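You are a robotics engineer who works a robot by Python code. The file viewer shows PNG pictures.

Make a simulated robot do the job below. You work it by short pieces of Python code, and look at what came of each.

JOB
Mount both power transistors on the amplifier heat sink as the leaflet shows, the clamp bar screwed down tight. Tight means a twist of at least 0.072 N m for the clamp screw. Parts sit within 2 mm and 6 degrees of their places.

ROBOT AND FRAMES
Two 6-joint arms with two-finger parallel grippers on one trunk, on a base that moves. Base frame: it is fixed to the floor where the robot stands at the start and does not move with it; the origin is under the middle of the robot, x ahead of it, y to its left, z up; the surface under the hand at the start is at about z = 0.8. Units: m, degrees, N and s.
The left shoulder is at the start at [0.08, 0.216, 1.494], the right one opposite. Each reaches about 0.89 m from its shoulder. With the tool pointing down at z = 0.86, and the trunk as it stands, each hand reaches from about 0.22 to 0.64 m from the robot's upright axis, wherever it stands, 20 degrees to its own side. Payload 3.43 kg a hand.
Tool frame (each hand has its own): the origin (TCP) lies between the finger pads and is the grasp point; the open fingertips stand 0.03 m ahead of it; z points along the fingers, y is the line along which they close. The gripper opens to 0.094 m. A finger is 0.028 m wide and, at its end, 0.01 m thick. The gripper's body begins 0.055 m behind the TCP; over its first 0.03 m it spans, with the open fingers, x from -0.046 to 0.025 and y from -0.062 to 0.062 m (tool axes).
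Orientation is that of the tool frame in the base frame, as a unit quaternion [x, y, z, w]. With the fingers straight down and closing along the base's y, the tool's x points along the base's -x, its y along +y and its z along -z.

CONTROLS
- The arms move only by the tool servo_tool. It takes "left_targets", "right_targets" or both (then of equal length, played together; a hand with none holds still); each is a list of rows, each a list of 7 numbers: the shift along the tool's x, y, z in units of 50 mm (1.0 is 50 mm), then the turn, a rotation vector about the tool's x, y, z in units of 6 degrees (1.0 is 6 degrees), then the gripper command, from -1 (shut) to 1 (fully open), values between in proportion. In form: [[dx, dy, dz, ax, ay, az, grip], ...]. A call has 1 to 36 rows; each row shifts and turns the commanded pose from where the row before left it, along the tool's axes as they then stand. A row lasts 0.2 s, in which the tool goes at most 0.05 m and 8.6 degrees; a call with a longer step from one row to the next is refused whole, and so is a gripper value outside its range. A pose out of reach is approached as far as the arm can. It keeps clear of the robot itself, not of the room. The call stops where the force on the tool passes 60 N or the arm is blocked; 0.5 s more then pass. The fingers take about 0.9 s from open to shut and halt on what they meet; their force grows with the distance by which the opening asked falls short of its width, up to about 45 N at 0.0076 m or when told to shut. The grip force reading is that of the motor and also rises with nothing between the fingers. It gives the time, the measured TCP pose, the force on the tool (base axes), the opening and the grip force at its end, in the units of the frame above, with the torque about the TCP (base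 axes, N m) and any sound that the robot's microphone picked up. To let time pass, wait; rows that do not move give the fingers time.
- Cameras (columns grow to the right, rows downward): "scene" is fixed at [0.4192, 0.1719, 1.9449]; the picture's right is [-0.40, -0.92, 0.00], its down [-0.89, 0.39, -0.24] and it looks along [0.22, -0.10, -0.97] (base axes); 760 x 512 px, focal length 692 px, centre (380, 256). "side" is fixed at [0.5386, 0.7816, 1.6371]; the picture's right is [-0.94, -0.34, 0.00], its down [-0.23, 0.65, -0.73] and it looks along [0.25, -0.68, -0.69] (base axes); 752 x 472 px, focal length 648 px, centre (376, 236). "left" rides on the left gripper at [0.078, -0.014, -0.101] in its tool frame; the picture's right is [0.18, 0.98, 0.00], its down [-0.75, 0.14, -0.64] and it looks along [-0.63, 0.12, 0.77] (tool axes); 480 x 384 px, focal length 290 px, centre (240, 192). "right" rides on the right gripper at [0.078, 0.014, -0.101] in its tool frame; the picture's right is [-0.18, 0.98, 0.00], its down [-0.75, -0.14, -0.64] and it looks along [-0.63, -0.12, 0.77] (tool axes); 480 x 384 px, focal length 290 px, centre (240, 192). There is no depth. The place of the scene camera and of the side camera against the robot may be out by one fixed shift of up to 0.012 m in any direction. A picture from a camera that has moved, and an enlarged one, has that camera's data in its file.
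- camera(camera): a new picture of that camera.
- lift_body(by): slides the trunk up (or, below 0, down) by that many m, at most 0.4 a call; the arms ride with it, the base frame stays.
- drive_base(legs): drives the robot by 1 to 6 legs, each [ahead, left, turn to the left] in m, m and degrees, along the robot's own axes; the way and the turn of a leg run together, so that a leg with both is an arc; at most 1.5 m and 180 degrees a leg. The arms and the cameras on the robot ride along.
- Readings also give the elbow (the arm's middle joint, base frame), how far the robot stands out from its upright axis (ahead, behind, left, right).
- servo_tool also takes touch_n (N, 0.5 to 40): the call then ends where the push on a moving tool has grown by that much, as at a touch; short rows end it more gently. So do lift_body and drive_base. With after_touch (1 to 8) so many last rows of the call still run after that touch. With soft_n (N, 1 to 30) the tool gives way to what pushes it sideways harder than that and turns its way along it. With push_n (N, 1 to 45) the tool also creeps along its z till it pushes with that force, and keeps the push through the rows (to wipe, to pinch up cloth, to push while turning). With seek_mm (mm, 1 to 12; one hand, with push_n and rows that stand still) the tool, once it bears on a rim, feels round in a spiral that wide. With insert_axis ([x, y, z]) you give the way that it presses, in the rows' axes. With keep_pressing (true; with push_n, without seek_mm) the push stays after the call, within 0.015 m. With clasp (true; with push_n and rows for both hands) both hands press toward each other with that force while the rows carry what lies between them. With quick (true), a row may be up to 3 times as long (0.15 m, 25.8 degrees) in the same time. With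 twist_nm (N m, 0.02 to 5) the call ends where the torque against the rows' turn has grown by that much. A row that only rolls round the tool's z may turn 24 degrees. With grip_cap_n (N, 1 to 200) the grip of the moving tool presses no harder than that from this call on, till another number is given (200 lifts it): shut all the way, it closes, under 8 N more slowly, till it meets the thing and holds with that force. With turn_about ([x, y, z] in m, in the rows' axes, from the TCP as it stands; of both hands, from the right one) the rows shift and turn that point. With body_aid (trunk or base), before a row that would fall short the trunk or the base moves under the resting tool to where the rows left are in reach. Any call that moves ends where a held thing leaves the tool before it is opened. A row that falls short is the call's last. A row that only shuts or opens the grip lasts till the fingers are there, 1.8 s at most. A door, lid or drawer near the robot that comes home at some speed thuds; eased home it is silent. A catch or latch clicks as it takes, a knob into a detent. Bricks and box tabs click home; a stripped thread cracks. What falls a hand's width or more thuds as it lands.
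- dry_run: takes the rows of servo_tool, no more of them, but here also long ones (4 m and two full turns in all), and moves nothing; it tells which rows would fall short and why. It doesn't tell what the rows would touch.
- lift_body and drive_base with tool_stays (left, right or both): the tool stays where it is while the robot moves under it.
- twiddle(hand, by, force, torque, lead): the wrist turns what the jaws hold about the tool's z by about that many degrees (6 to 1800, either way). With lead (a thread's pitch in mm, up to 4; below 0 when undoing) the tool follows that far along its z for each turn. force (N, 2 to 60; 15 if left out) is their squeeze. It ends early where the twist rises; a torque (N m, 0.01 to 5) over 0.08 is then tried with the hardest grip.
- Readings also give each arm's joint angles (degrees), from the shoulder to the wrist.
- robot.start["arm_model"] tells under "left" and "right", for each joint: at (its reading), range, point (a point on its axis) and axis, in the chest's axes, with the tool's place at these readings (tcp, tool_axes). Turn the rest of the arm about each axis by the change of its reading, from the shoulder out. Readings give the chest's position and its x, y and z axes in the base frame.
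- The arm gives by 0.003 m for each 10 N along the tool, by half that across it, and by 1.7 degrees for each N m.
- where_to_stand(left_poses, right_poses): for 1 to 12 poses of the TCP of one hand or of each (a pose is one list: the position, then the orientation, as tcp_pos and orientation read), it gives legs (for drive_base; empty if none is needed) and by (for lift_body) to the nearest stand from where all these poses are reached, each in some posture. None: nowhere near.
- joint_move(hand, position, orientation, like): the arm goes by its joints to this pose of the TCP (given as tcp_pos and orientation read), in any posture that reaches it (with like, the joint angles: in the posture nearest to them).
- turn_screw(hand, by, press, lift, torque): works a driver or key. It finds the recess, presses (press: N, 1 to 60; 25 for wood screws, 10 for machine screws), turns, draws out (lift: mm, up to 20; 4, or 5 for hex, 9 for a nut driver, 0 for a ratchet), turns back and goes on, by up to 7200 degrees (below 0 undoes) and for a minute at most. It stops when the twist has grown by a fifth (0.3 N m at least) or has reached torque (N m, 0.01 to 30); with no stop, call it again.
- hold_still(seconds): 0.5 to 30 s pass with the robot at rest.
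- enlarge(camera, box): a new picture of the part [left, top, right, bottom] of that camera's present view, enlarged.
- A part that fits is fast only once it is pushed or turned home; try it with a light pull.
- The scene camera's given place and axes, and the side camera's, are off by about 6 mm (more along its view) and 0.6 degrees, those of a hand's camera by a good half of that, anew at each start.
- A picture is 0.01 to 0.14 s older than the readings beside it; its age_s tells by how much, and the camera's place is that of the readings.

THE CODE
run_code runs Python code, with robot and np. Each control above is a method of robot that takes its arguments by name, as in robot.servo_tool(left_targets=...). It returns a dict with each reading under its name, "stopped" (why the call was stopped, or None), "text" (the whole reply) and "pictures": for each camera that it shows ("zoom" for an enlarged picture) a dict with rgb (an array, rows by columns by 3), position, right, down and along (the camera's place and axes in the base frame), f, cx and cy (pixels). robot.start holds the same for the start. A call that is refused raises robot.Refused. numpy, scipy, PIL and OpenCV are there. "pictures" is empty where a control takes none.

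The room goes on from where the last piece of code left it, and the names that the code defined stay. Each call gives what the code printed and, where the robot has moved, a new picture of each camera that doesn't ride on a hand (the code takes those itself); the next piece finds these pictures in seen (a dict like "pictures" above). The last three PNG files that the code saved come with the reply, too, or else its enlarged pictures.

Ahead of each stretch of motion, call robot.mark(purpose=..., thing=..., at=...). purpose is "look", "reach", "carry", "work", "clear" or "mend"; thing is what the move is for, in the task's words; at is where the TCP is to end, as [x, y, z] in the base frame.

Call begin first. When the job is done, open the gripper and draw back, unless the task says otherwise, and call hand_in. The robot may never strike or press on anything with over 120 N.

Request:
begin()

```text
The code runs in /workdir/runs/start0.
time: 0.0
left_tcp_pos: [0.6364, 0.0505, 1.1516]
left_orientation: [0.001, 1.0, 0.0, 0.0]
left_wrist_force: [0.4, -1.0, -0.8]
left_moment: [0.01, 0.04, 0.0]
left_gripper_width: 0.094
left_grip_force: 0.1
left_joint angles: [-16.5, 43.5, 0.0, 71.7, 0.0, -115.2, 16.5]
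left_elbow: [0.3428, 0.1358, 1.2569]
right_tcp_pos: [0.5132, -0.4024, 1.0349]
right_orientation: [0.001, 1.0, 0.0, 0.0]
right_wrist_force: [0.2, -0.5, -0.2]
right_moment: [-0.01, -0.03, -0.03]
right_gripper_width: 0.0939
right_grip_force: 0.1
right_joint angles: [23.4, 20.2, 0.0, 89.9, 0.0, -110.0, -23.4]
right_elbow: [0.2244, -0.2795, 1.1665]
trunk travel left (down, up): [-0.825, 0.015]
robot x, y, heading: [-0.0021, 0.0028, -0.1]
stands out: [0.685, 0.332, 0.304, 0.465]
chest position: [0.0006, 0.0001, 1.4938]
chest axes: [[1.0, 0.0, -0.0003], [0.0, 1.0, 0.0001], [0.0003, -0.0001, 1.0]]
at 0 s; pictures: scene, side
```

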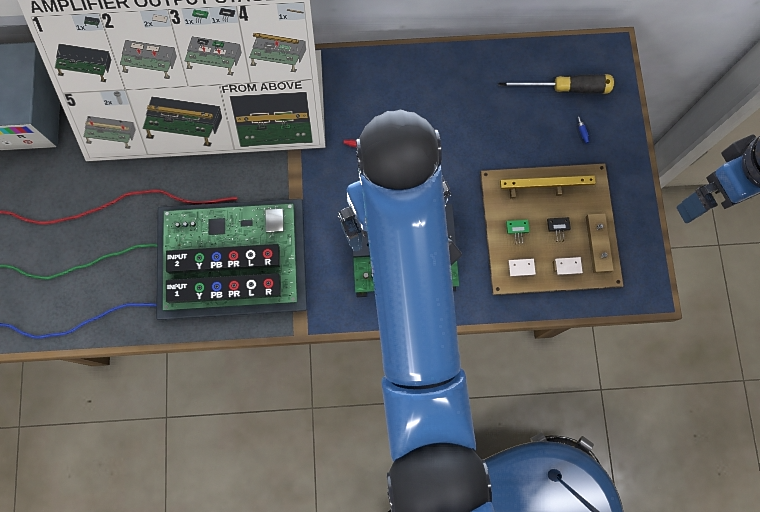

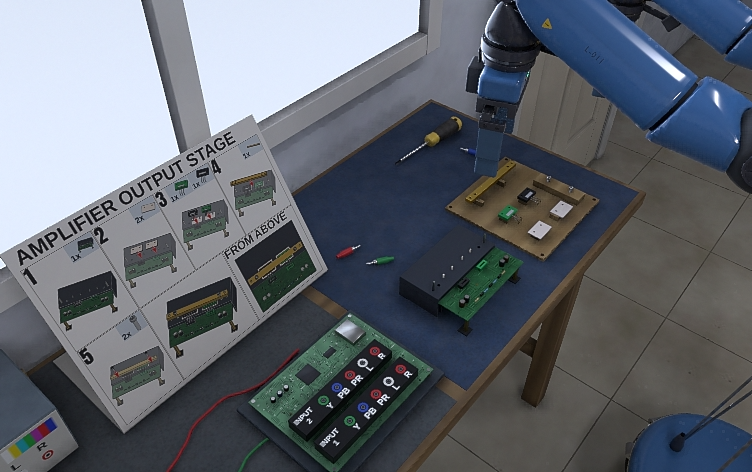

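```python
from PIL import Image
import numpy as np
def sv(p,name): Image.fromarray(np.asarray(p['rgb']).astype(np.uint8)).save(name)
r=robot.enlarge(camera="scene",box=[20,0,180,90]); sv(r['pictures']['zoom'],'a.png')
r=robot.enlarge(camera="scene",box=[160,0,320,90]); sv(r['pictures']['zoom'],'b.png')
r=robot.enlarge(camera="scene",box=[60,70,330,170]); sv(r['pictures']['zoom'],'c.png')
print(r['text']); print({k:(v if k!='rgb' else v.shape) for k,v in r['pictures']['zoom'].items()})
print(robot.start.keys()); print(robot.start['arm_model'])
```

```text
2.81 times; it has an f, cx and cy of its own
{'position': array([0.4192, 0.1719, 1.9449]), 'right': array([-0.4032, -0.9151,  0.    ]), 'down': array([-0.8878,  0.3911, -0.2426]), 'along': array([ 0.222 , -0.0978, -0.9701]), 'f': 1947.2, 'cx': 900.7, 'cy': 638.8, 'age_s': 0.035, 'rgb': (512, 760, 3)}
dict_keys(['stopped', 'text', 'time', 'left_tcp_pos', 'left_orientation', 'left_wrist_force', 'left_moment', 'left_gripper_width', 'left_grip_force', 'left_joint angles', 'left_elbow', 'right_tcp_pos', 'right_orientation', 'right_wrist_force', 'right_moment', 'right_gripper_width', 'right_grip_force', 'right_joint angles', 'right_elbow', 'trunk travel left (down, up)', 'robot x, y, heading', 'stands out', 'chest position', 'chest axes', 'pictures', 'arm_model'])
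{'left': {'at': [-16.46, 43.5, 0.0, 71.7, 0.0, -115.17, 16.46], 'range': [[-107.0, 107.0], [-66.0, 124.0], [0.0, 0.0], [2.0, 147.0], [-164.0, 164.0], [-115.0, 115.0], [-172.0, 172.0]], 'point': [[0.0795, 0.2158, 0.1021], [0.0796, 0.2158, 0.0002], [0.1514, 0.1945, -0.0786], [0.3446, 0.1374, -0.2372], [0.4479, 0.1069, -0.2273], [0.6353, 0.0516, -0.1354], [0.6353, 0.0515, -0.2054]], 'axis': [[-0.0003, 0.0001, 1.0], [-0.2834, -0.959, 0.0], [0.0, 0.0, 0.0], [-0.2834, -0.959, 0.0], [-0.8677, 0.2564, -0.426], [-0.2833, -0.959, 0.0], [-0.0008, 0.0002, 1.0]], 'slides': [False, False, False, False, False, False, False], 'tcp': [0.6354, 0.0515, -0.3404], 'tool_axes': [[-1.0, 0.0, -0.0008], [0.0, 1.0, -0.0002], [0.0008, -0.0002, -1.0]]}, 'right': {'at': [23.41, 20.16, 0.0, 89.87, -0.01, -110.04, -23.41], 'range': [[-107.0, 107.0], [-66.0, 124.0], [0.0, 0.0], [2.0, 147.0], [-164.0, 164.0], [-115.0, 115.0], [-172.0, 172.0]], 'point': [[0.0795, -0.2155, 0.1021], [0.0796, -0.2155, 0.0002], [0.114, -0.2304, -0.1018], [0.2262, -0.279, -0.3272], [0.3254, -0.3219, -0.3271], [0.5116, -0.4025, -0.2531], [0.5116, -0.4025, -0.3231]], 'axis': [[0.0003, -0.0001, -1.0], [-0.3973, -0.9177, 0.0], [0.0, 0.0, 0.0], [-0.3973, -0.9177, 0.0], [0.8621, -0.3732, 0.3429], [-0.3973, -0.9177, 0.0], [0.0002, -0.0001, -1.0]], 'slides': [False, False, False, False, False, False, False], 'tcp': [0.5116, -0.4026, -0.4581], 'tool_axes': [[-1.0, 0.0001, -0.0002], [0.0001, 1.0, -0.0001], [0.0002, -0.0001, -1.0]]}}
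at 0 s; pictures: a.png, b.png, c.png
```

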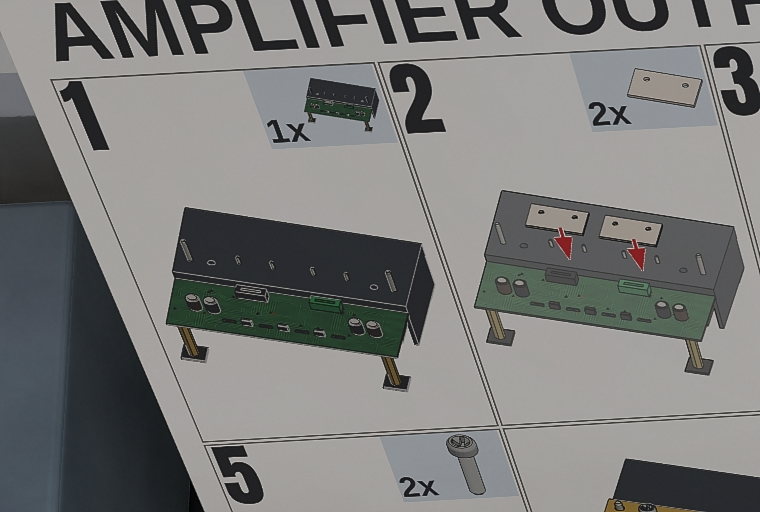

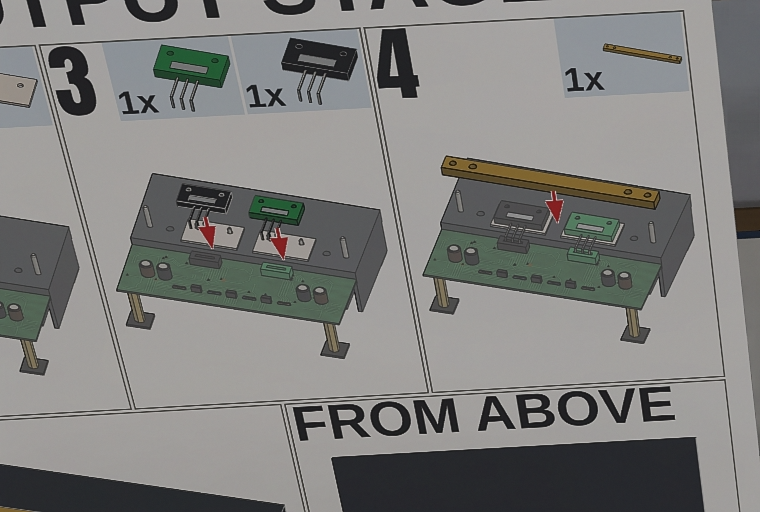

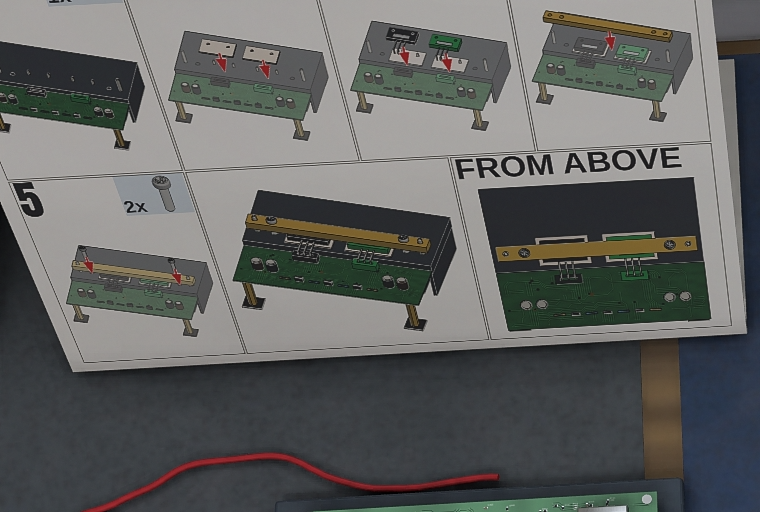

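```python
def zoom(cam,box,name):
    r=robot.enlarge(camera=cam,box=box); p=r['pictures']['zoom']; sv(p,name); return p
zt=zoom("scene",[460,155,640,305],'a.png')
za=zoom("side",[390,220,540,340],'b.png')
zb=zoom("side",[440,150,610,270],'c.png')
```

```text
at 0 s; pictures: a.png, b.png, c.png
```

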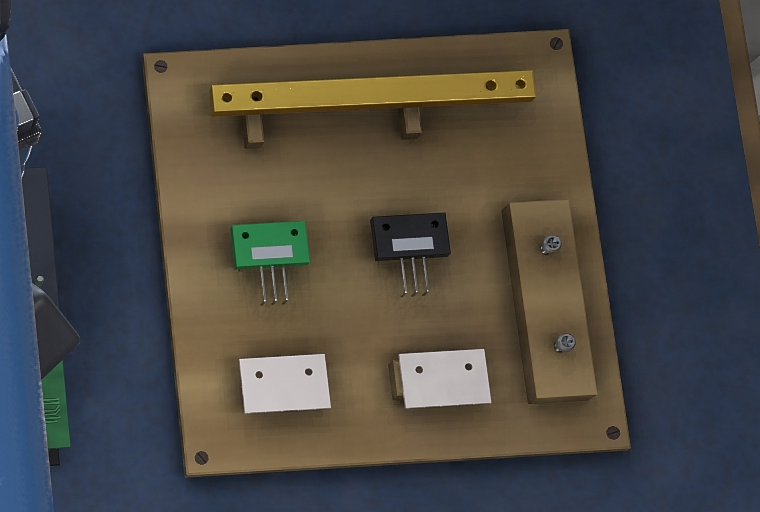

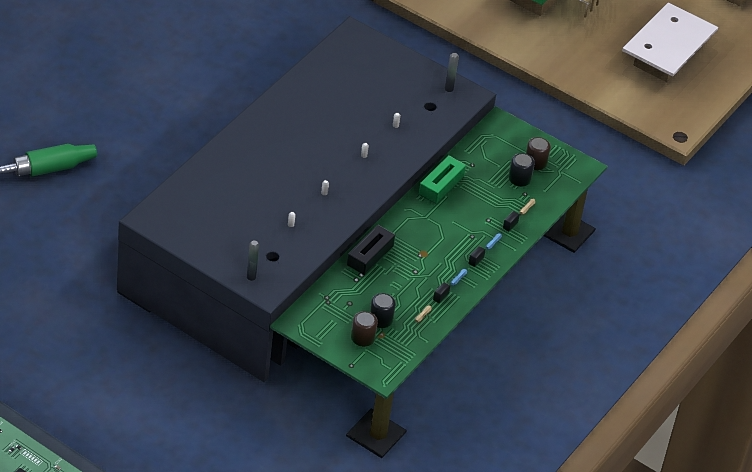

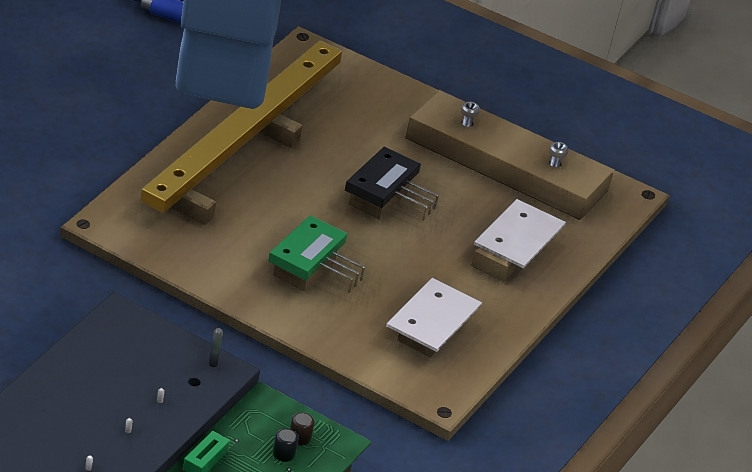

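```python
z1=zoom("scene",[215,80,325,155],'a.png')
z2=zoom("scene",[490,50,630,150],'b.png')
r=robot.camera(camera="left"); L0=r['pictures']['left']; sv(L0,'c.png'); print({k:v for k,v in L0.items() if k!='rgb'})
```

```text
{'position': array([0.5573, 0.0372, 1.2536]), 'right': array([-0.1843,  0.9829, -0.0011]), 'down': array([0.7531, 0.1419, 0.6424]), 'along': array([ 0.6316,  0.1176, -0.7664]), 'f': 290.2, 'cx': 240.0, 'cy': 192.0, 'age_s': 0.027}
at 0 s; pictures: a.png, b.png, c.png
```

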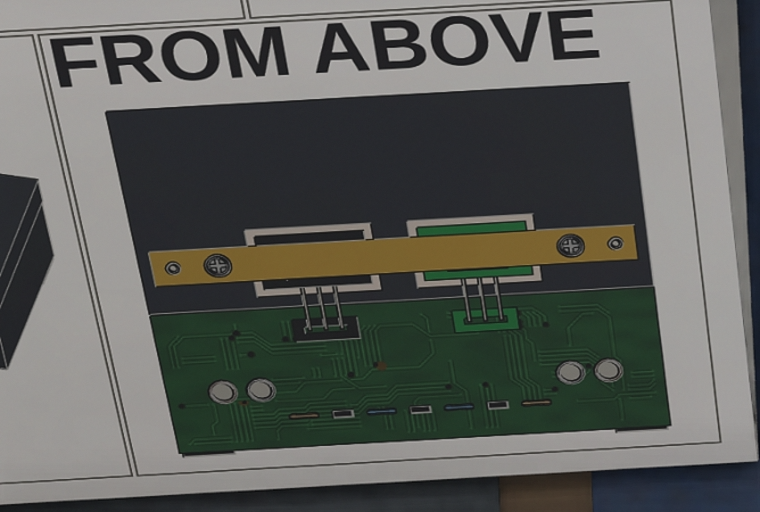

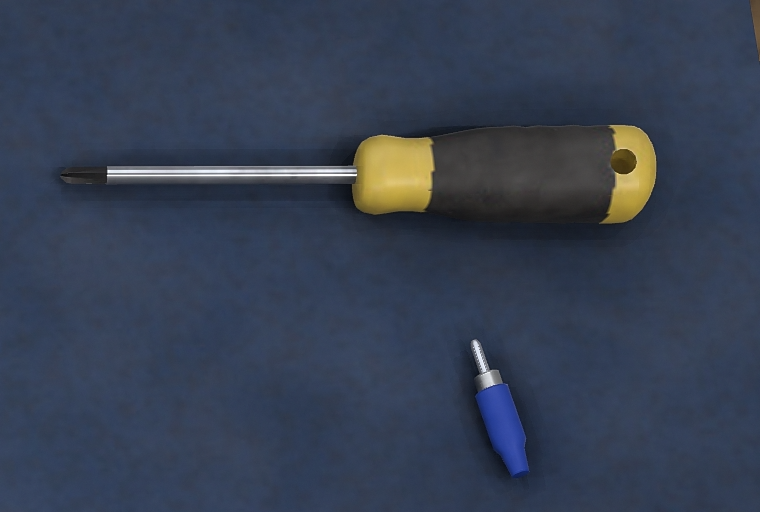

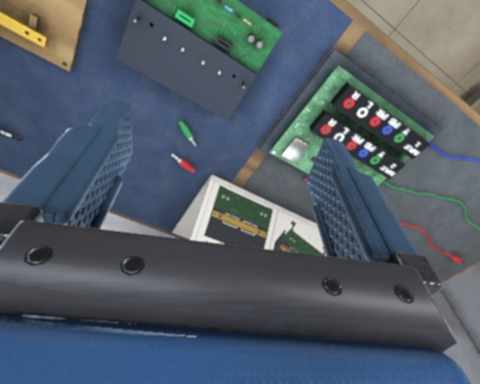

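```python
np.set_printoptions(precision=4,suppress=True,linewidth=150)
def ray(p,uv):
    d=np.array(p['along'])+(uv[0]-p['cx'])/p['f']*np.array(p['right'])+(uv[1]-p['cy'])/p['f']*np.array(p['down'])
    return np.array(p['position'],float),d/np.linalg.norm(d)
def tri(*obs):
    A=np.zeros((3,3));b=np.zeros(3);rs=[ray(p,uv) for p,uv in obs]
    for o,d in rs:
        M=np.eye(3)-np.outer(d,d);A+=M;b+=M@o
    x=np.linalg.solve(A,b)
    return x,[round(1000*np.linalg.norm(np.cross(x-o,d)),2) for o,d in rs]
def onz(p,uv,z):
    o,d=ray(p,uv);return o+d*(z-o[2])/d[2]
def proj(p,X):
    v=np.array(X)-p['position'];z=v@p['along']
    return np.array([p['cx']+p['f']*(v@p['right'])/z,p['cy']+p['f']*(v@p['down'])/z])
F={'t1':((160,66),(83,224)),'t2':((556,43),(303,37)),'t3':((613,432),(648,195)),'t4':((201,458),(444,412)),
'p1a':((259,374),(412,321)),'p1b':((308,371),(438,294)),'p2a':((419,369),(499,239)),'p2b':((468,366),(523,214)),
'ga':((245,235),(286,251)),'gb':((294,232),(313,225)),'ka':((386,226),(362,179)),'kb':((434,224),(387,156)),
'b1':((227,97),(161,187)),'b2':((257,96),(178,173)),'b3':((490,85),(308,64)),'b4':((520,83),(324,51)),
's1':((552,243),(470,107)),'s2':((567,342),(559,148))}
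P={}
for k,(a,b) in F.items():
    x,e=tri((zt,a),(zb,b));P[k]=x;print(k,x,e)
for k in ['scene','side']: print({a:v for a,v in robot.start['pictures'][k].items() if a!='rgb'})
r=robot.camera(camera="right"); R0=r['pictures']['right']; sv(R0,'c.png'); print({k:v for k,v in R0.items() if k!='rgb'})
zl=zoom("left",[100,0,300,130],'a.png')
zs=zoom("side",[380,100,490,180],'b.png')
```

```text
t1 [ 0.7332 -0.1692  0.8099] [np.float64(5.6), np.float64(5.6)]
t2 [ 0.6624 -0.36    0.8092] [np.float64(6.11), np.float64(6.11)]
t3 [ 0.4721 -0.29    0.8073] [np.float64(5.66), np.float64(5.66)]
t4 [ 0.5425 -0.0987  0.8086] [np.float64(5.0), np.float64(5.0)]
p1a [ 0.5669 -0.1398  0.8222] [np.float64(5.27), np.float64(5.27)]
p1b [ 0.5585 -0.1622  0.8226] [np.float64(5.26), np.float64(5.26)]
p2a [ 0.5374 -0.2124  0.8223] [np.float64(5.42), np.float64(5.42)]
p2b [ 0.5291 -0.2349  0.8225] [np.float64(5.39), np.float64(5.39)]
ga [ 0.6322 -0.1638  0.8265] [np.float64(5.29), np.float64(5.29)]
gb [ 0.6238 -0.1864  0.827 ] [np.float64(5.27), np.float64(5.27)]
ka [ 0.6081 -0.2294  0.8269] [np.float64(5.44), np.float64(5.44)]
kb [ 0.5996 -0.2517  0.8267] [np.float64(5.33), np.float64(5.33)]
b1 [ 0.6997 -0.1868  0.8293] [np.float64(5.35), np.float64(5.35)]
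b2 [ 0.6944 -0.201   0.8286] [np.float64(5.26), np.float64(5.26)]
b3 [ 0.652  -0.3098  0.8294] [np.float64(5.69), np.float64(5.69)]
b4 [ 0.6466 -0.3241  0.8292] [np.float64(5.96), np.float64(5.96)]
s1 [ 0.5666 -0.298   0.8323] [np.float64(5.36), np.float64(5.36)]
s2 [ 0.5196 -0.2814  0.8311] [np.float64(5.31), np.float64(5.31)]
{'position': array([0.4192, 0.1719, 1.9449]), 'right': array([-0.4032, -0.9151,  0.    ]), 'down': array([-0.8878,  0.3911, -0.2426]), 'along': array([ 0.222 , -0.0978, -0.9701]), 'f': 691.8, 'cx': 380.0, 'cy': 256.0, 'age_s': 0.035}
{'position': array([0.5386, 0.7816, 1.6371]), 'right': array([-0.9403, -0.3402,  0.    ]), 'down': array([-0.2339,  0.6464, -0.7262]), 'along': array([ 0.2471, -0.6829, -0.6874]), 'f': 648.4, 'cx': 376.0, 'cy': 236.0, 'age_s': 0.099}
{'position': array([ 0.4339, -0.3887,  1.1347]), 'right': array([0.1853, 0.9827, 0.0007]), 'down': array([ 0.7529, -0.1423,  0.6425]), 'along': array([ 0.6314, -0.1185, -0.7662]), 'f': 290.2, 'cx': 240.0, 'cy': 192.0, 'age_s': 0.027}
at 0 s; pictures: c.png, a.png, b.png
```

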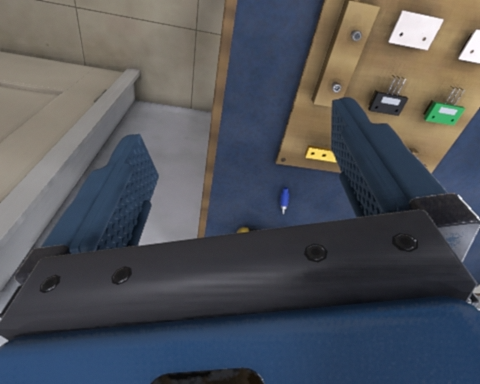

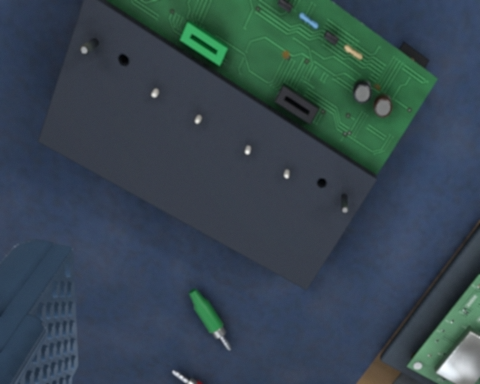

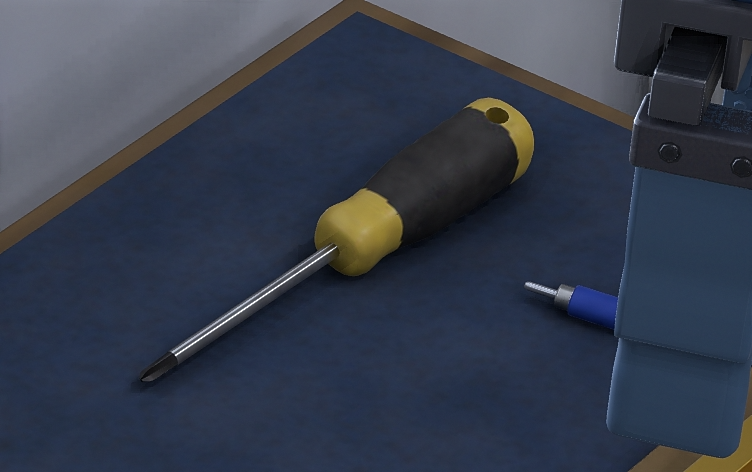

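```python
import cv2, pickle
from scipy.spatial.transform import Rotation as Rot
def zbox(cam,c,k=6):
    W,H={'scene':(760,512),'side':(752,472),'left':(480,384),'right':(480,384)}[cam]
    w,h=W/k,H/k
    l=min(max(c[0]-w/2,0),W-w);t=min(max(c[1]-h/2,0),H-h)
    return [int(round(l)),int(round(t)),int(round(l))+int(w),int(round(t))+int(h)]
def zc(cam,c,k=6,name=None):
    r=robot.enlarge(camera=cam,box=zbox(cam,c,k));p=r['pictures']['zoom'];p['cam']=cam
    if name: sv(p,name)
    return p
r=robot.camera(camera="right"); print(r.keys()); print(r['text'])
zr0=zc('right',(400,75),3,'a.png')
zl0=zc('left',(200,55),2.8,'b.png')
zl1=zc('left',(50,40),4,'c.png')
print({k:v for k,v in zr0.items() if k!='rgb'})
```

```text
dict_keys(['stopped', 'text', 'taken', 'pictures'])
taken
{'position': array([ 0.4339, -0.3887,  1.1347]), 'right': array([0.1853, 0.9827, 0.0007]), 'down': array([ 0.7529, -0.1423,  0.6425]), 'along': array([ 0.6314, -0.1185, -0.7662]), 'f': 870.6, 'cx': -240.0, 'cy': 543.0, 'age_s': 0.027, 'cam': 'right'}
at 0 s; pictures: a.png, b.png, c.png
```

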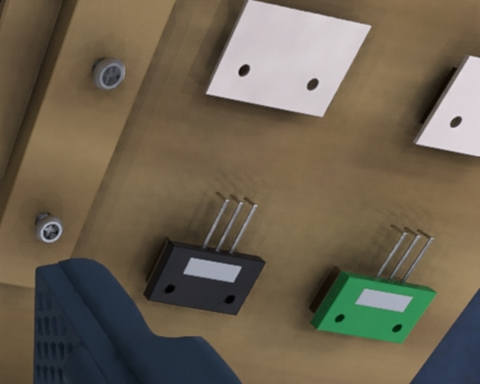

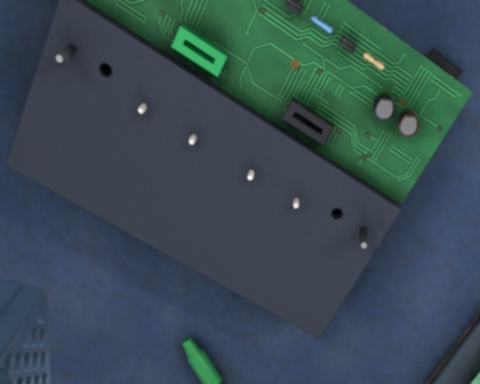

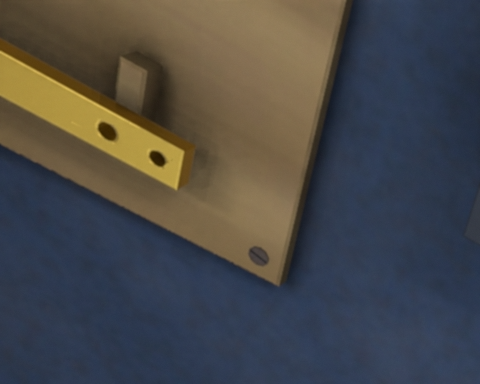

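```python
from scipy.optimize import least_squares
from scipy import ndimage as ndi
def blob(p,uv,rad,dark=True,ch=None,frac=0.5):
    im=np.asarray(p['rgb']).astype(float); g=im.mean(2) if ch is None else im[...,ch]
    if not dark: g=-g
    g=ndi.gaussian_filter(g,0.6)
    u,v=uv
    for it in range(2):
        R=int(np.ceil(rad*1.9));x0,y0=int(round(u))-R,int(round(v))-R
        x0=max(x0,0);y0=max(y0,0)
        w=g[y0:y0+2*R+1,x0:x0+2*R+1];yy,xx=np.mgrid[y0:y0+w.shape[0],x0:x0+w.shape[1]]
        d=np.hypot(xx-u,yy-v)
        bg=np.median(w[(d>rad*1.35)&(d<rad*1.9)]);fg=np.percentile(w[d<rad*0.8],40)
        m=np.clip(((bg-w)/(bg-fg)-(frac-0.2))/0.4,0,1)*(d<rad*1.45)
        lab,n=ndi.label(m>0);k=np.bincount(lab.ravel(),weights=m.ravel());k[0]=0
        m=m*(lab==k.argmax())
        u,v=(m*xx).sum()/m.sum(),(m*yy).sum()/m.sum()
    return np.array([u+0.5,v+0.5]),np.sqrt(m.sum()/np.pi)
OBS=[]
def add(p,cam,frame,name,uv,sig=1.0):
    OBS.append(dict(cam=cam,frame=frame,name=name,uv=np.array(uv,float),sig=sig,p={k:np.array(p[k],float) for k in ['position','right','down','along','f','cx','cy']}))
def addb(p,cam,frame,name,uv,rad,sig=0.7,**kw):
    c,r=blob(p,uv,rad,**kw); add(p,cam,frame,name,c,sig); return c,r
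for k,(a,b) in F.items():
    if k[0]=='s': add(zt,'scene',0,k,a,1.5);add(zb,'side',0,k,b,1.5);continue
    rad=6.5 if k[0]=='t' else 4.2
    c1=addb(zt,'scene',0,k,a,rad);c2=addb(zb,'side',0,k,b,rad)
    print(k,c1[0]-a,round(c1[1],1),c2[0]-b,round(c2[1],1))
for k,uv in {'p2b':(244,70),'p2a':(312,84),'p1b':(456,121),'kb':(170,288),'ka':(230,299),'gb':(340,317),'ga':(397,328)}.items():
    print(k,addb(zr0,'right','r0',k,uv,5.5))
add(zr0,'right','r0','s2',(111,74),1.5);add(zr0,'right','r0','s1',(49,230),1.5)
for k,uv,rad in [('b2',(107,131),9),('b1',(157,158),8),('t1',(259,256),10)]: print(k,addb(zl1,'left','l0',k,uv,rad))
print(addb(zl0,'left','l0','hR',(105,69),6.5),addb(zl0,'left','l0','hL',(337,213),5.5))
print(addb(za,'side',0,'hR',(430,106),6),addb(za,'side',0,'hL',(273,256),6))
for k,a,b in [('dR',(454,55),(60,57)),('dL',(253.5,242.5),(364,244)),('n4',(396.5,114.5),(141,109)),('n3',(365,144.5),(191.5,140)),('n2',(325,181.5),(250,176)),('n1',(292,213.5),(296,204))]:
    add(za,'side',0,k,a,2);add(zl0,'left','l0',k,b,2)
def camM(p): return np.stack([p['right'],p['down'],p['along']],1)
CE={c:np.zeros(6) for c in ['scene','side','left','right']}
FE={}
def corr(p,cam,frame=None,CE_=None,FE_=None):
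    CE_=CE if CE_ is None else CE_; FE_=FE if FE_ is None else FE_
    M=camM(p);U,_,Vt=np.linalg.svd(M);M=U@Vt
    e=CE_[cam];pos=p['position']+M@e[:3];M=M@Rot.from_rotvec(e[3:]).as_matrix()
    if frame in FE_:
        f=FE_[frame];pos=pos+f[:3];M=Rot.from_rotvec(f[3:]).as_matrix()@M
    q=dict(p);q.update(position=pos,right=M[:,0],down=M[:,1],along=M[:,2]);return q
PRI=[]
FSIG=[0.0006,np.radians(0.08)]
def BA(verbose=True):
    names=sorted({o['name'] for o in OBS});frames=sorted({o['frame'] for o in OBS if o['frame']!=0})
    cams=list(CE)
    for n in names:
        if n not in P:
            ob=[(corr(o['p'],o['cam'],o['frame']),o['uv']) for o in OBS if o['name']==n]
            P[n]=tri(*ob)[0] if len(ob)>1 else onz(ob[0][0],ob[0][1],0.83)
    x0=np.concatenate([CE[c] for c in cams]+[FE.get(f,np.zeros(6)) for f in frames]+[P[n] for n in names])
    groups={}
    for i,o in enumerate(OBS): groups.setdefault((o['cam'],o['frame']),[]).append(i)
    UV=np.array([o['uv'] for o in OBS]);SG=np.array([o['sig'] for o in OBS]);FF=np.array([o['p']['f'] for o in OBS]);CC=np.array([[o['p']['cx'],o['p']['cy']] for o in OBS]);NI=np.array([names.index(o['name']) for o in OBS])
    def un(x):
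        ce={c:x[6*i:6*i+6] for i,c in enumerate(cams)};k=6*len(cams)
        fe={f:x[k+6*i:k+6*i+6] for i,f in enumerate(frames)};k+=6*len(frames)
        return ce,fe,x[k:].reshape(-1,3)
    def res(x):
        ce,fe,X=un(x);out=np.zeros((len(OBS),2))
        for (c,f),ii in groups.items():
            q=corr(OBS[ii[0]]['p'],c,f,ce,fe);v=(X[NI[ii]]-q['position'])@camM(q)
            out[ii]=(CC[ii]+FF[ii,None]*v[:,:2]/v[:,2:]-UV[ii])/SG[ii,None]
        o=[out.ravel()]
        for c in cams:
            s=[0.007,0.007,0.010]+[np.radians(0.45)]*3 if c in('scene','side') else [0.002,0.002,0.003]+[np.radians(0.25)]*3
            o.append(ce[c]/s)
        for f in frames:o.append(fe[f]/([FSIG[0]]*3+[FSIG[1]]*3))
        D={n:X[i] for i,n in enumerate(names)}
        o.append((X-np.array([P[n] for n in names])).ravel()/0.3)
        for g in PRI:o.append(np.atleast_1d(g(D)))
        return np.concatenate(o)
    s=least_squares(res,x0,x_scale=0.001,loss='soft_l1',f_scale=2.5)
    ce,fe,X=un(s.x);CE.update(ce);FE.update(fe)
    for i,n in enumerate(names):P[n]=X[i]
    r=res(s.x)[:2*len(OBS)].reshape(-1,2)
    cov=np.linalg.inv(s.jac.T@s.jac);sd=un(np.sqrt(np.diag(cov)))
    global SD;SD={n:sd[2][i] for i,n in enumerate(names)}
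    if verbose:
        print('rms',np.sqrt((r**2).mean()))
        for i,o in enumerate(OBS):
            if np.abs(r[i]).max()>2.5:print(' out',o['cam'],o['frame'],o['name'],r[i]*o['sig'])
        for c in cams:print(c,(CE[c][:3]*1000).round(1),np.degrees(CE[c][3:]).round(2),'sd',(sd[0][c][:3]*1000).round(1))
        for f in frames[-6:]:print(f,(FE[f][:3]*1000).round(2),np.degrees(FE[f][3:]).round(2))
def level(ns,s=0.0002): return lambda D:(np.array([D[n][2] for n in ns])-np.mean([D[n][2] for n in ns]))/s
PRI+= [level(['t1','t2','t3','t4']),level(['b1','b2','b3','b4']),level(['hL','hR']),level(['n1','n2','n3','n4']),level(['dL','dR'])]
BA()
for n in sorted(P):print(n,P[n],(SD[n]*1000).round(1))
```

```text
t1 [0.7678 0.4906] 6.5 [0.276  0.1813] 5.7
t2 [0.3925 0.6634] 6.5 [-0.1447 -0.0317] 5.1
t3 [0.2071 0.8843] 6.8 [ 0.3938 -0.1368] 5.6
t4 [ 0.6475 -0.0577] 6.8 [0.307  0.5151] 6.4
p1a [0.2558 0.7928] 3.6 [0.1844 0.572 ] 3.1
p1b [0.6872 0.9576] 3.5 [0.4652 0.956 ] 3.1
p2a [0.281  0.7373] 3.6 [0.1555 1.0022] 2.9
p2b [0.5483 0.8649] 3.5 [0.5412 1.1022] 2.9
ga [0.5038 0.4195] 3.5 [0.5737 0.1237] 2.9
gb [0.5055 0.4389] 3.5 [0.5022 0.9482] 2.8
ka [0.1466 1.046 ] 3.6 [0.5294 0.9702] 2.7
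kb [1.1628 0.0178] 3.4 [0.865  0.1428] 2.7
b1 [0.0128 0.7019] 4.8 [0.522  1.1799] 3.6
b2 [-0.2181  0.2622] 5.3 [0.8604 0.5781] 4.0
b3 [0.802  0.5444] 5.3 [0.2547 0.786 ] 3.7
b4 [0.7069 1.0762] 4.4 [-0.1432  0.7162] 3.2
p2b (array([244.1146,  70.4402]), np.float64(5.519654388482998))
p2a (array([312.7479,  84.4401]), np.float64(5.536317776624606))
p1b (array([455.9603, 122.0142]), np.float64(5.3099438372515575))
kb (array([169.7166, 289.1149]), np.float64(4.514794728424299))
ka (array([229.8926, 299.4941]), np.float64(4.4936690848620335))
gb (array([339.7904, 318.3793]), np.float64(4.184921141617006))
ga (array([397.1909, 328.3038]), np.float64(4.124912915640822))
b2 (array([107.6882, 131.5885]), np.float64(8.652022600218475))
b1 (array([157.7951, 158.6596]), np.float64(7.4688340797651875))
t1 (array([258.7993, 256.2253]), np.float64(9.794271185838511))
(array([105.6951,  69.9901]), np.float64(6.1632943768833535)) (array([336.9762, 213.5485]), np.float64(5.2622045530057635))
(array([430.4543, 106.8512]), np.float64(5.071812784834473)) (array([272.8272, 256.7309]), np.float64(5.558354286322007))
rms 0.19191171000320745
scene [4.1 0.4 2.7] [-0.03  0.48  0.31] sd [5.6 5.  5.3]
side [ 0.4 -6.8  6.7] [0.13 0.04 0.09] sd [3.9 3.9 6.2]
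left [ 2.3 -0.5  2.3] [0.04 0.43 0.08] sd [2.1 1.7 2.4]
right [-1.2  0.9 -1.2] [-0.05 -0.08  0.01] sd [2.  1.8 2.4]
l0 [-0.01  0.19 -0.1 ] [0.03 0.01 0.02]
r0 [ 0.01 -0.11  0.09] [-0.01 -0.   -0.01]
b1 [ 0.6973 -0.2002  0.8272] [2.5 2.2 3.4]
b2 [ 0.6918 -0.2142  0.8272] [2.5 2.2 3.4]
b3 [ 0.649  -0.3241  0.8272] [2.4 2.4 3.4]
b4 [ 0.6436 -0.3381  0.8272] [2.4 2.4 3.4]
dL [0.6945 0.0733 0.8676] [2.6 2.5 3.5]
dR [ 0.6423 -0.0646  0.8676] [2.3 2.1 3.5]
ga [ 0.6296 -0.1768  0.8253] [2.3 2.2 3.4]
gb [ 0.6211 -0.1996  0.8254] [2.3 2.2 3.4]
hL [0.6892 0.0594 0.8469] [2.5 2.3 3.4]
hR [ 0.6478 -0.0507  0.8469] [2.3 2.  3.4]
ka [ 0.6051 -0.2422  0.8256] [2.3 2.2 3.4]
kb [ 0.5965 -0.265   0.8257] [2.3 2.2 3.4]
n1 [0.6867 0.0391 0.8534] [2.5 2.4 3.4]
n2 [0.6784 0.0162 0.8534] [2.5 2.3 3.4]
n3 [ 0.6678 -0.0113  0.8534] [2.4 2.2 3.4]
n4 [ 0.6593 -0.0341  0.8534] [2.4 2.2 3.4]
p1a [ 0.5643 -0.1522  0.8211] [2.2 2.2 3.5]
p1b [ 0.5557 -0.1751  0.821 ] [2.1 2.2 3.4]
p2a [ 0.5346 -0.2249  0.8211] [2.1 2.2 3.4]
p2b [ 0.526  -0.2477  0.8211] [2.1 2.2 3.4]
s1 [ 0.5635 -0.3112  0.831 ] [2.2 2.2 3.5]
s2 [ 0.5164 -0.2933  0.8312] [2.1 2.2 3.4]
t1 [ 0.7311 -0.1834  0.8075] [2.6 2.2 3.5]
t2 [ 0.6594 -0.3744  0.8075] [2.5 2.6 3.5]
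t3 [ 0.4687 -0.3019  0.8075] [2.2 2.4 3.5]
t4 [ 0.5402 -0.1113  0.8074] [2.1 2.2 3.5]
at 0 s; pictures: none, as the robot has not moved
```

```python
S0=robot.start['pictures']
def at(cam,X,k=6,name=None):
    base=S0[cam] if cam in S0 else robot.camera(camera=cam)['pictures'][cam]
    return zc(cam,proj(corr(base,cam),X),k,name)
zA=at('scene',(P['p1b']+P['p2a']+P['gb']+P['ka'])/4+[-0.005,0,0],7,'a.png')
zB=at('side',(P['p1b']+P['p2a'])/2+[-0.005,0,0],9,'b.png')
zC=at('side',(P['gb']+P['ka'])/2+[-0.01,0,0],9,'c.png')
```

```text
at 0 s; pictures: a.png, b.png, c.png
```

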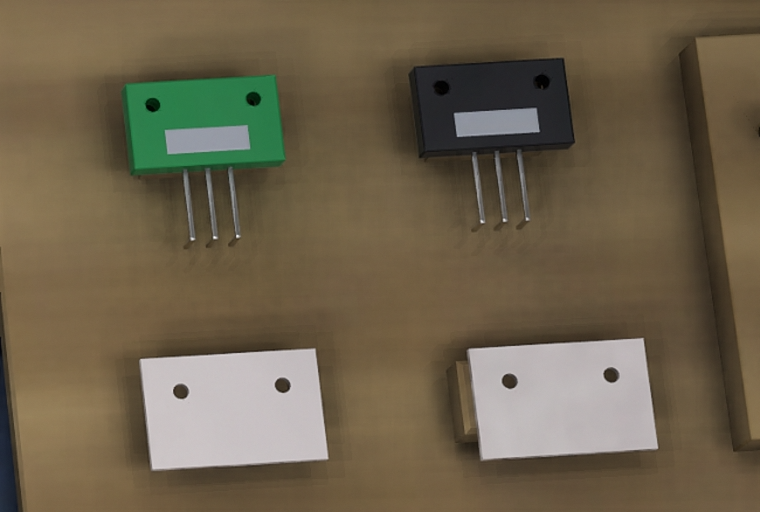

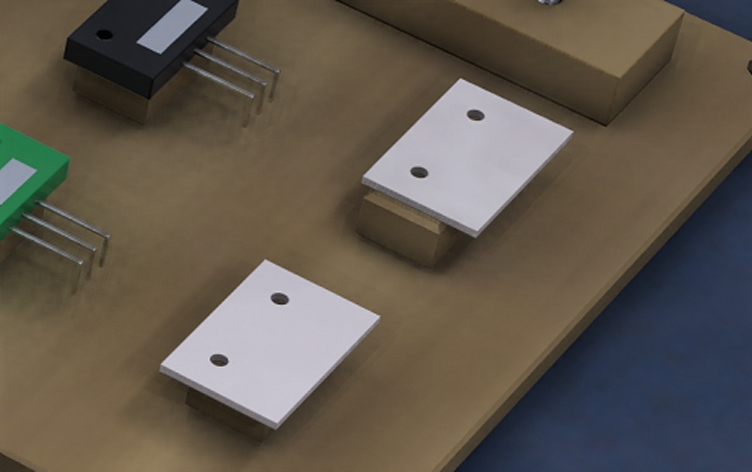

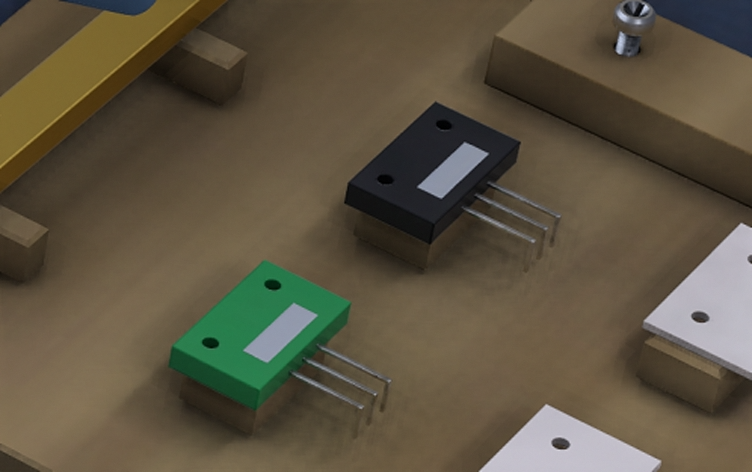

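```python
def yaw_of(a,b):
    d=P[a]-P[b];return np.degrees(np.arctan2(d[1],d[0]))-90
for a,b in [('p1a','p1b'),('p2a','p2b'),('ga','gb'),('ka','kb'),('b1','b4'),('dL','dR'),('hL','hR'),('n1','n2'),('n3','n4'),('n1','n4')]:print(a,b,round(yaw_of(a,b),2),round(1000*np.linalg.norm(P[a]-P[b]),2))
def frame(a,b):
    y=P[a]-P[b];y[2]=0;y/=np.linalg.norm(y);x=np.cross(y,[0,0,1]);return (P[a]+P[b])/2,np.stack([x,y,[0,0,1]],1)
def loc(fr,X):return ((X-fr[0])@fr[1]*1000).round(1)
cA,cB,cC=corr(zA,'scene'),corr(zB,'side'),corr(zC,'side')
for a,b,pts in [('p1a','p1b',[(140,359),(316,348.5),(328.5,459),(151.5,469.5)]),('p2a','p2b',[(468,349),(643.5,338),(658,448),(481,459)]),('ga','gb',[(126,85),(275.5,75.5),(285,160),(135,168)]),('ka','kb',[(415,67),(564,58),(574.5,143),(425,151)])]:
    fr=frame(a,b);print(a,[loc(fr,onz(cA,uv,fr[0][2])) for uv in pts])
fr=frame('ga','gb')
for a,b in [((192,239),(361,407)),((215,238),(375,394)),((238,236.5),(389,380)),((186,247),(357,436))]:
    x,e=tri((cA,a),(cC,b));print('leg',loc(fr,x),e)
# vertical edges
def vdrop(c,top,uv):
    o,d=ray(c,uv);t=((top-o)[:2]@d[:2])/(d[:2]@d[:2]);return (o+t*d)[2]-top[2]
top=onz(cC,(259,389),fr[0][2]);print(loc(fr,top),vdrop(cC,top,(257,408)))
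fr=frame('p1a','p1b');top=onz(cB,(276,423),fr[0][2]);print(loc(fr,top),vdrop(cB,top,(275.5,429)))
fr=frame('p2a','p2b');print([loc(fr,onz(cB,uv,fr[0][2]-0.002)) for uv in [(365,196),(441,232)]],[loc(fr,onz(cB,uv,0.8075)) for uv in [(359,232),(433,268)]])
fr=frame('ga','gb');print([loc(fr,onz(cC,uv,0.8075)) for uv in [(181,399),(251,432)]])
zD=at('side',(P['n1']+P['n2'])/2+[-0.012,0.012,0],10,'a.png')
zE=at('side',(P['n3']+P['n4'])/2+[-0.012,-0.008,0],10,'b.png')
zG=at('side',(P['s1']+P['s2'])/2,12,'c.png')
```

```text
p1a p1b -20.56 24.4
p2a p2b -20.52 24.32
ga gb -20.53 24.32
ka kb -20.52 24.36
b1 b4 -21.26 147.97
dL dR -20.74 147.5
hL hR -20.62 117.65
n1 n2 -20.17 24.33
n3 n4 -20.54 24.27
n1 n4 -20.56 78.13
p1a [array([ 8.5, 21.1,  0. ]), array([  8.5, -21.1,   0. ]), array([-18.5, -20.9,   0. ]), array([-18.4,  21.3,   0. ])]
p2a [array([ 8.4, 21.2,  0. ]), array([  8.5, -21. ,   0. ]), array([-18.4, -20.9,   0. ]), array([-18.5,  21.4,   0. ])]
ga [array([ 5.4, 18.1,  0. ]), array([  5.6, -18.2,   0. ]), array([-15.6, -18. ,   0. ]), array([-15.4,  18.1,   0. ])]
ka [array([ 5.6, 18. ,  0. ]), array([  5.6, -18.2,   0. ]), array([-15.7, -18. ,  -0. ]), array([-15.5,  18.1,   0. ])]
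leg [-32.9   5.7  -3.2] [np.float64(0.01), np.float64(0.01)]
leg [-32.9   0.2  -3.4] [np.float64(0.03), np.float64(0.03)]
leg [-32.9  -5.3  -3.2] [np.float64(0.03), np.float64(0.03)]
leg [-32.9   5.5 -11.3] [np.float64(0.22), np.float64(0.22)]
[-15.3  18.    0. ] -0.005225077355788588
[-18.2  21.    0. ] -0.0016152987114776973
[array([ 5.8, 24. , -2. ]), array([-12. ,  23.8,  -2. ])] [array([  6. ,  22. , -13.6]), array([-11.6,  22.1, -13.6])]
[array([  4.3,  12.6, -17.9]), array([-12.5,  12. , -17.9])]
at 0 s; pictures: a.png, b.png, c.png
```

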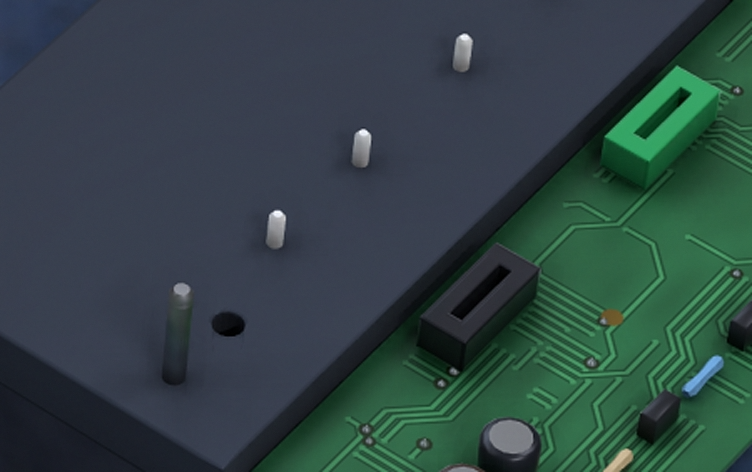

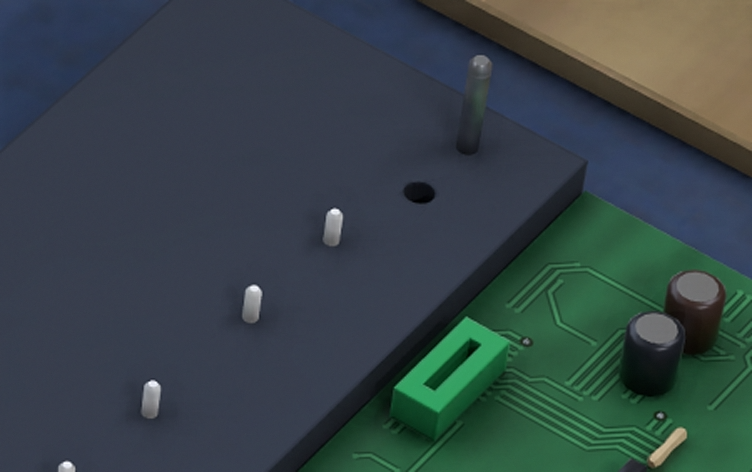

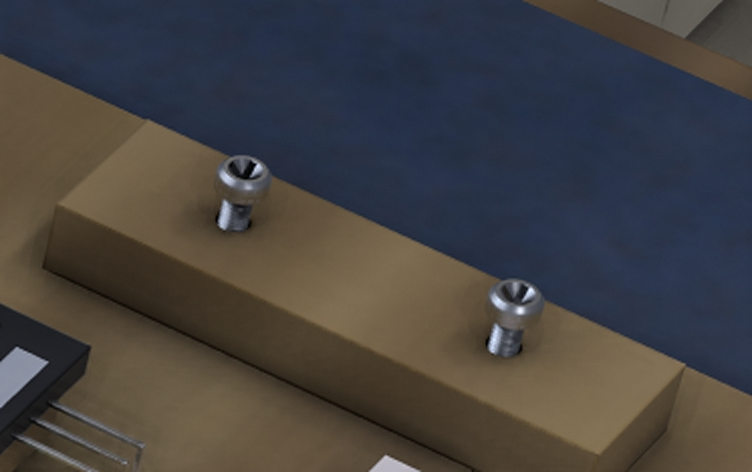

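```python
c2=corr(z2,'scene');cs=corr(zs,'side')
for n,a,b in [('tip',(60,176),(141,379)),('tipend',(107,175.5),(174,358)),('shaft0',(356,174),(335,249)),('hole',(624,161),(498,115))]:
    x,e=tri((c2,a),(cs,b));P['drv_'+n]=x;print(n,x,e)
d=P['drv_tip']-P['drv_shaft0'];print('yaw',np.degrees(np.arctan2(d[1],d[0])),'pitch',np.degrees(np.arcsin(d[2]/np.linalg.norm(d))))
for uv in [(657,174),(385,135),(385,214),(425,138),(425,211),(520,126),(520,220),(600,125),(600,223)]:print(uv,onz(c2,uv,P['drv_shaft0'][2]+0.001))
cD,cE,cG=corr(zD,'side'),corr(zE,'side'),corr(zG,'side')
fr=frame('hL','hR');print(fr)
for c,pts in [(cD,[(174,377),(275,243),(361,162),(462,66),(228,324),(228,468)]),(cE,[(467,147),(419,192),(332,241),(252,317),(150,412),(587,162)])]:
    print([loc(fr,onz(c,uv,fr[0][2])) for uv in pts])
print('pin h',vdrop(cD,onz(cD,(275,243),fr[0][2]),(277.5,213)),'dowel h',vdrop(cD,onz(cD,(174,377),fr[0][2]),(181.5,289.5)))
print('screw',[vdrop(cG,P['s1'],uv) for uv in [(244,168),(242,182),(234,219)]])
def Rz(a):return Rot.from_euler('z',a,degrees=True)
RD=Rot.from_quat([0,1,0,0])
def down(yaw):return Rz(yaw)*RD
def pose(p,R):return list(map(float,p))+list(map(float,R.as_quat()))
poses=[pose([0.555,-0.16,0.845],down(69.5)),pose([0.52,-0.29,0.855],down(69.5)),pose([0.68,0.03,0.875],down(69.5)),pose([0.68,0.03,0.93],down(-20.5)),pose([0.67,-0.27,0.85],down(69.5)),pose([0.775,-0.40,0.83],down(-114)),pose([0.775,-0.40,0.93],down(-114))]
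print(robot.where_to_stand(right_poses=poses,left_poses=[pose([0.69,0.06,1.02],down(0)),pose([0.648,-0.05,1.02],down(0))])['text'])
```

```text
tip [ 0.8779 -0.2799  0.806 ] [np.float64(0.01), np.float64(0.01)]
tipend [ 0.8706 -0.2947  0.807 ] [np.float64(0.31), np.float64(0.31)]
shaft0 [ 0.8336 -0.3731  0.8116] [np.float64(0.39), np.float64(0.39)]
hole [ 0.7931 -0.4508  0.8313] [np.float64(0.25), np.float64(0.25)]
yaw 64.5754013768923 pitch -3.0997937116906265
(657, 174) [ 0.7906 -0.4695  0.8126]
(385, 135) [ 0.8429 -0.3891  0.8126]
(385, 214) [ 0.8159 -0.3748  0.8126]
(425, 138) [ 0.8361 -0.4014  0.8126]
(425, 211) [ 0.8112 -0.3882  0.8126]
(520, 126) [ 0.8266 -0.4343  0.8126]
(520, 220) [ 0.7946 -0.417   0.8126]
(600, 125) [ 0.8155 -0.4603  0.8126]
(600, 223) [ 0.7822 -0.4421  0.8126]
(array([0.6685, 0.0044, 0.8469]), array([[ 0.9359,  0.3522,  0.    ],
       [-0.3522,  0.9359,  0.    ],
       [ 0.    ,  0.    ,  1.    ]]))
[array([-0.4, 74. ,  0. ]), array([ 4.7, 39.2,  0. ]), array([ 4.7, 14.7,  0. ]), array([  4.8, -14.9,   0. ]), array([-0.1, 58.9, -0. ]), array([-18.7,  84.1,   0. ])]
[array([  0. , -73.9,   0. ]), array([  0.1, -58.9,   0. ]), array([  4.8, -39.1,  -0. ]), array([  4.7, -14.9,   0. ]), array([ 4.9, 14.7,  0. ]), array([-18.1, -84.3,  -0. ])]
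pin h 0.007233810521206863 dowel h 0.02095791403226721
screw [np.float64(0.0013206172134375693), np.float64(-0.001568792820797471), np.float64(-0.00935509213949004)]
legs: None
by: None
at 0 s; pictures: scene, side
```

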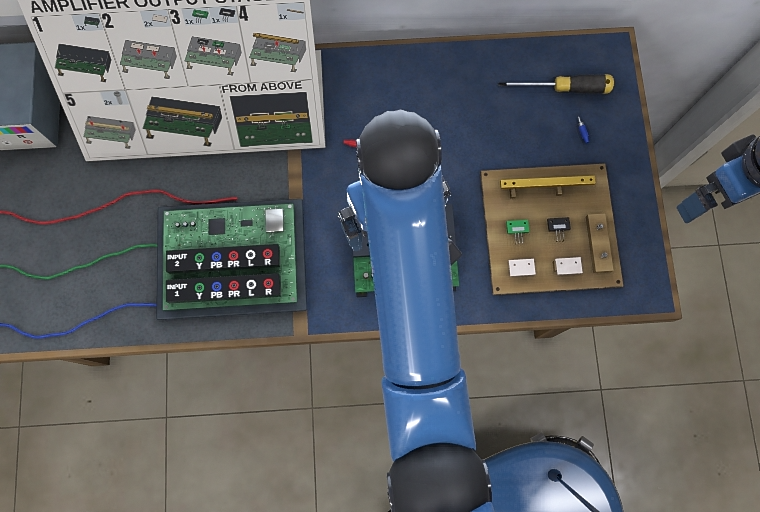

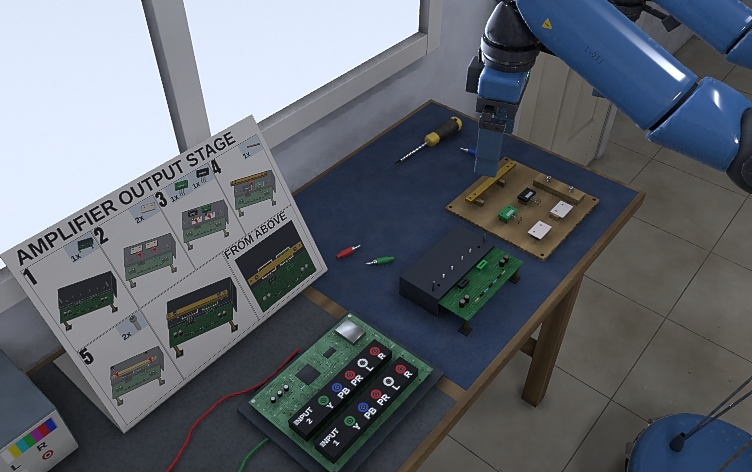

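```python
AM=robot.start['arm_model']
def fk(hand,q,full=False):
    m=AM[hand];R=np.eye(3);t=np.zeros(3);pts=[]
    for i in range(7):
        pts.append(R@np.array(m['point'][i])+t)
        a=np.array(m['axis'][i],float)
        if np.linalg.norm(a)<0.5:continue
        a/=np.linalg.norm(a);Ri=Rot.from_rotvec(a*np.radians(q[i]-m['at'][i])).as_matrix();p=np.array(m['point'][i])
        t=R@(p-Ri@p)+t;R=R@Ri
    T=np.array(m['tool_axes']).T
    if full:return pts+[R@np.array(m['tcp'])+t]
    return R@np.array(m['tcp'])+t,Rot.from_matrix(R@T)
def ik(hand,p,R,q0,stand):
    # stand: x,y,heading,chest z
    Rb=Rz(stand[2]);pc=Rb.inv().apply(np.array(p)-[stand[0],stand[1],stand[3]]);Rc=Rb.inv()*R
    idx=[0,1,3,4,5,6];rg=np.array(AM[hand]['range'])[idx]
    def f(x):
        q=np.zeros(7);q[idx]=x;pp,RR=fk(hand,q);return np.r_[(pp-pc)*1000,(RR*Rc.inv()).as_rotvec()*300]
    s=least_squares(f,np.clip(np.array(q0,float)[idx],rg[:,0]+.01,rg[:,1]-.01),bounds=(rg[:,0],rg[:,1]))
    q=np.zeros(7);q[idx]=s.x;return q,np.linalg.norm(s.fun)
qR=AM['right']['at'];qL=AM['left']['at']
for cz in [1.494,1.4,1.35,1.3,1.25,1.2]:
    out=[]
    for z in [0.83,0.88,0.95,1.02]:
        ok=[r for r in np.arange(0.2,0.72,0.02) if ik('right',[0.08+r,-0.216,z],down(0),qR,(0,0,0,cz))[1]<0.5]
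        out.append((z,round(min(ok),2),round(max(ok),2)) if ok else None)
    print(cz,[tuple(map(float,o)) if o else None for o in out])
cs0=corr(S0['scene'],'scene');cs1=corr(S0['side'],'side')
print('table',[onz(cs0,uv,0.8) for uv in [(681,319),(634,28),(0,362)]],'leg',onz(cs0,(550,335),0.3),onz(cs1,(535,405),0.0))
```

```text
1.494 [(0.83, 0.2, 0.5), (0.88, 0.2, 0.54), (0.95, 0.2, 0.58), (1.02, 0.2, 0.62)]
1.4 [(0.83, 0.2, 0.56), (0.88, 0.2, 0.6), (0.95, 0.42, 0.62), (1.02, 0.56, 0.66)]
1.35 [(0.83, 0.2, 0.6), (0.88, 0.2, 0.62), (0.95, 0.52, 0.64), (1.02, 0.6, 0.66)]
1.3 [(0.83, 0.2, 0.62), (0.88, 0.5, 0.64), (0.95, 0.58, 0.66), (1.02, 0.64, 0.66)]
1.25 [(0.83, 0.5, 0.64), (0.88, 0.56, 0.66), (0.95, 0.62, 0.66), (1.02, 0.66, 0.68)]
1.2 [(0.83, 0.56, 0.66), (0.88, 0.6, 0.66), (0.95, 0.64, 0.68), (1.02, 0.66, 0.68)]
table [array([ 0.3706, -0.3699,  0.8   ]), array([ 0.8802, -0.5659,  0.8   ]), array([0.7651, 0.6838, 0.8   ])] leg [ 0.4445 -0.3002  0.3   ] [ 0.459  -0.3486  0.    ]
at 0 s; pictures: none, as the robot has not moved
```

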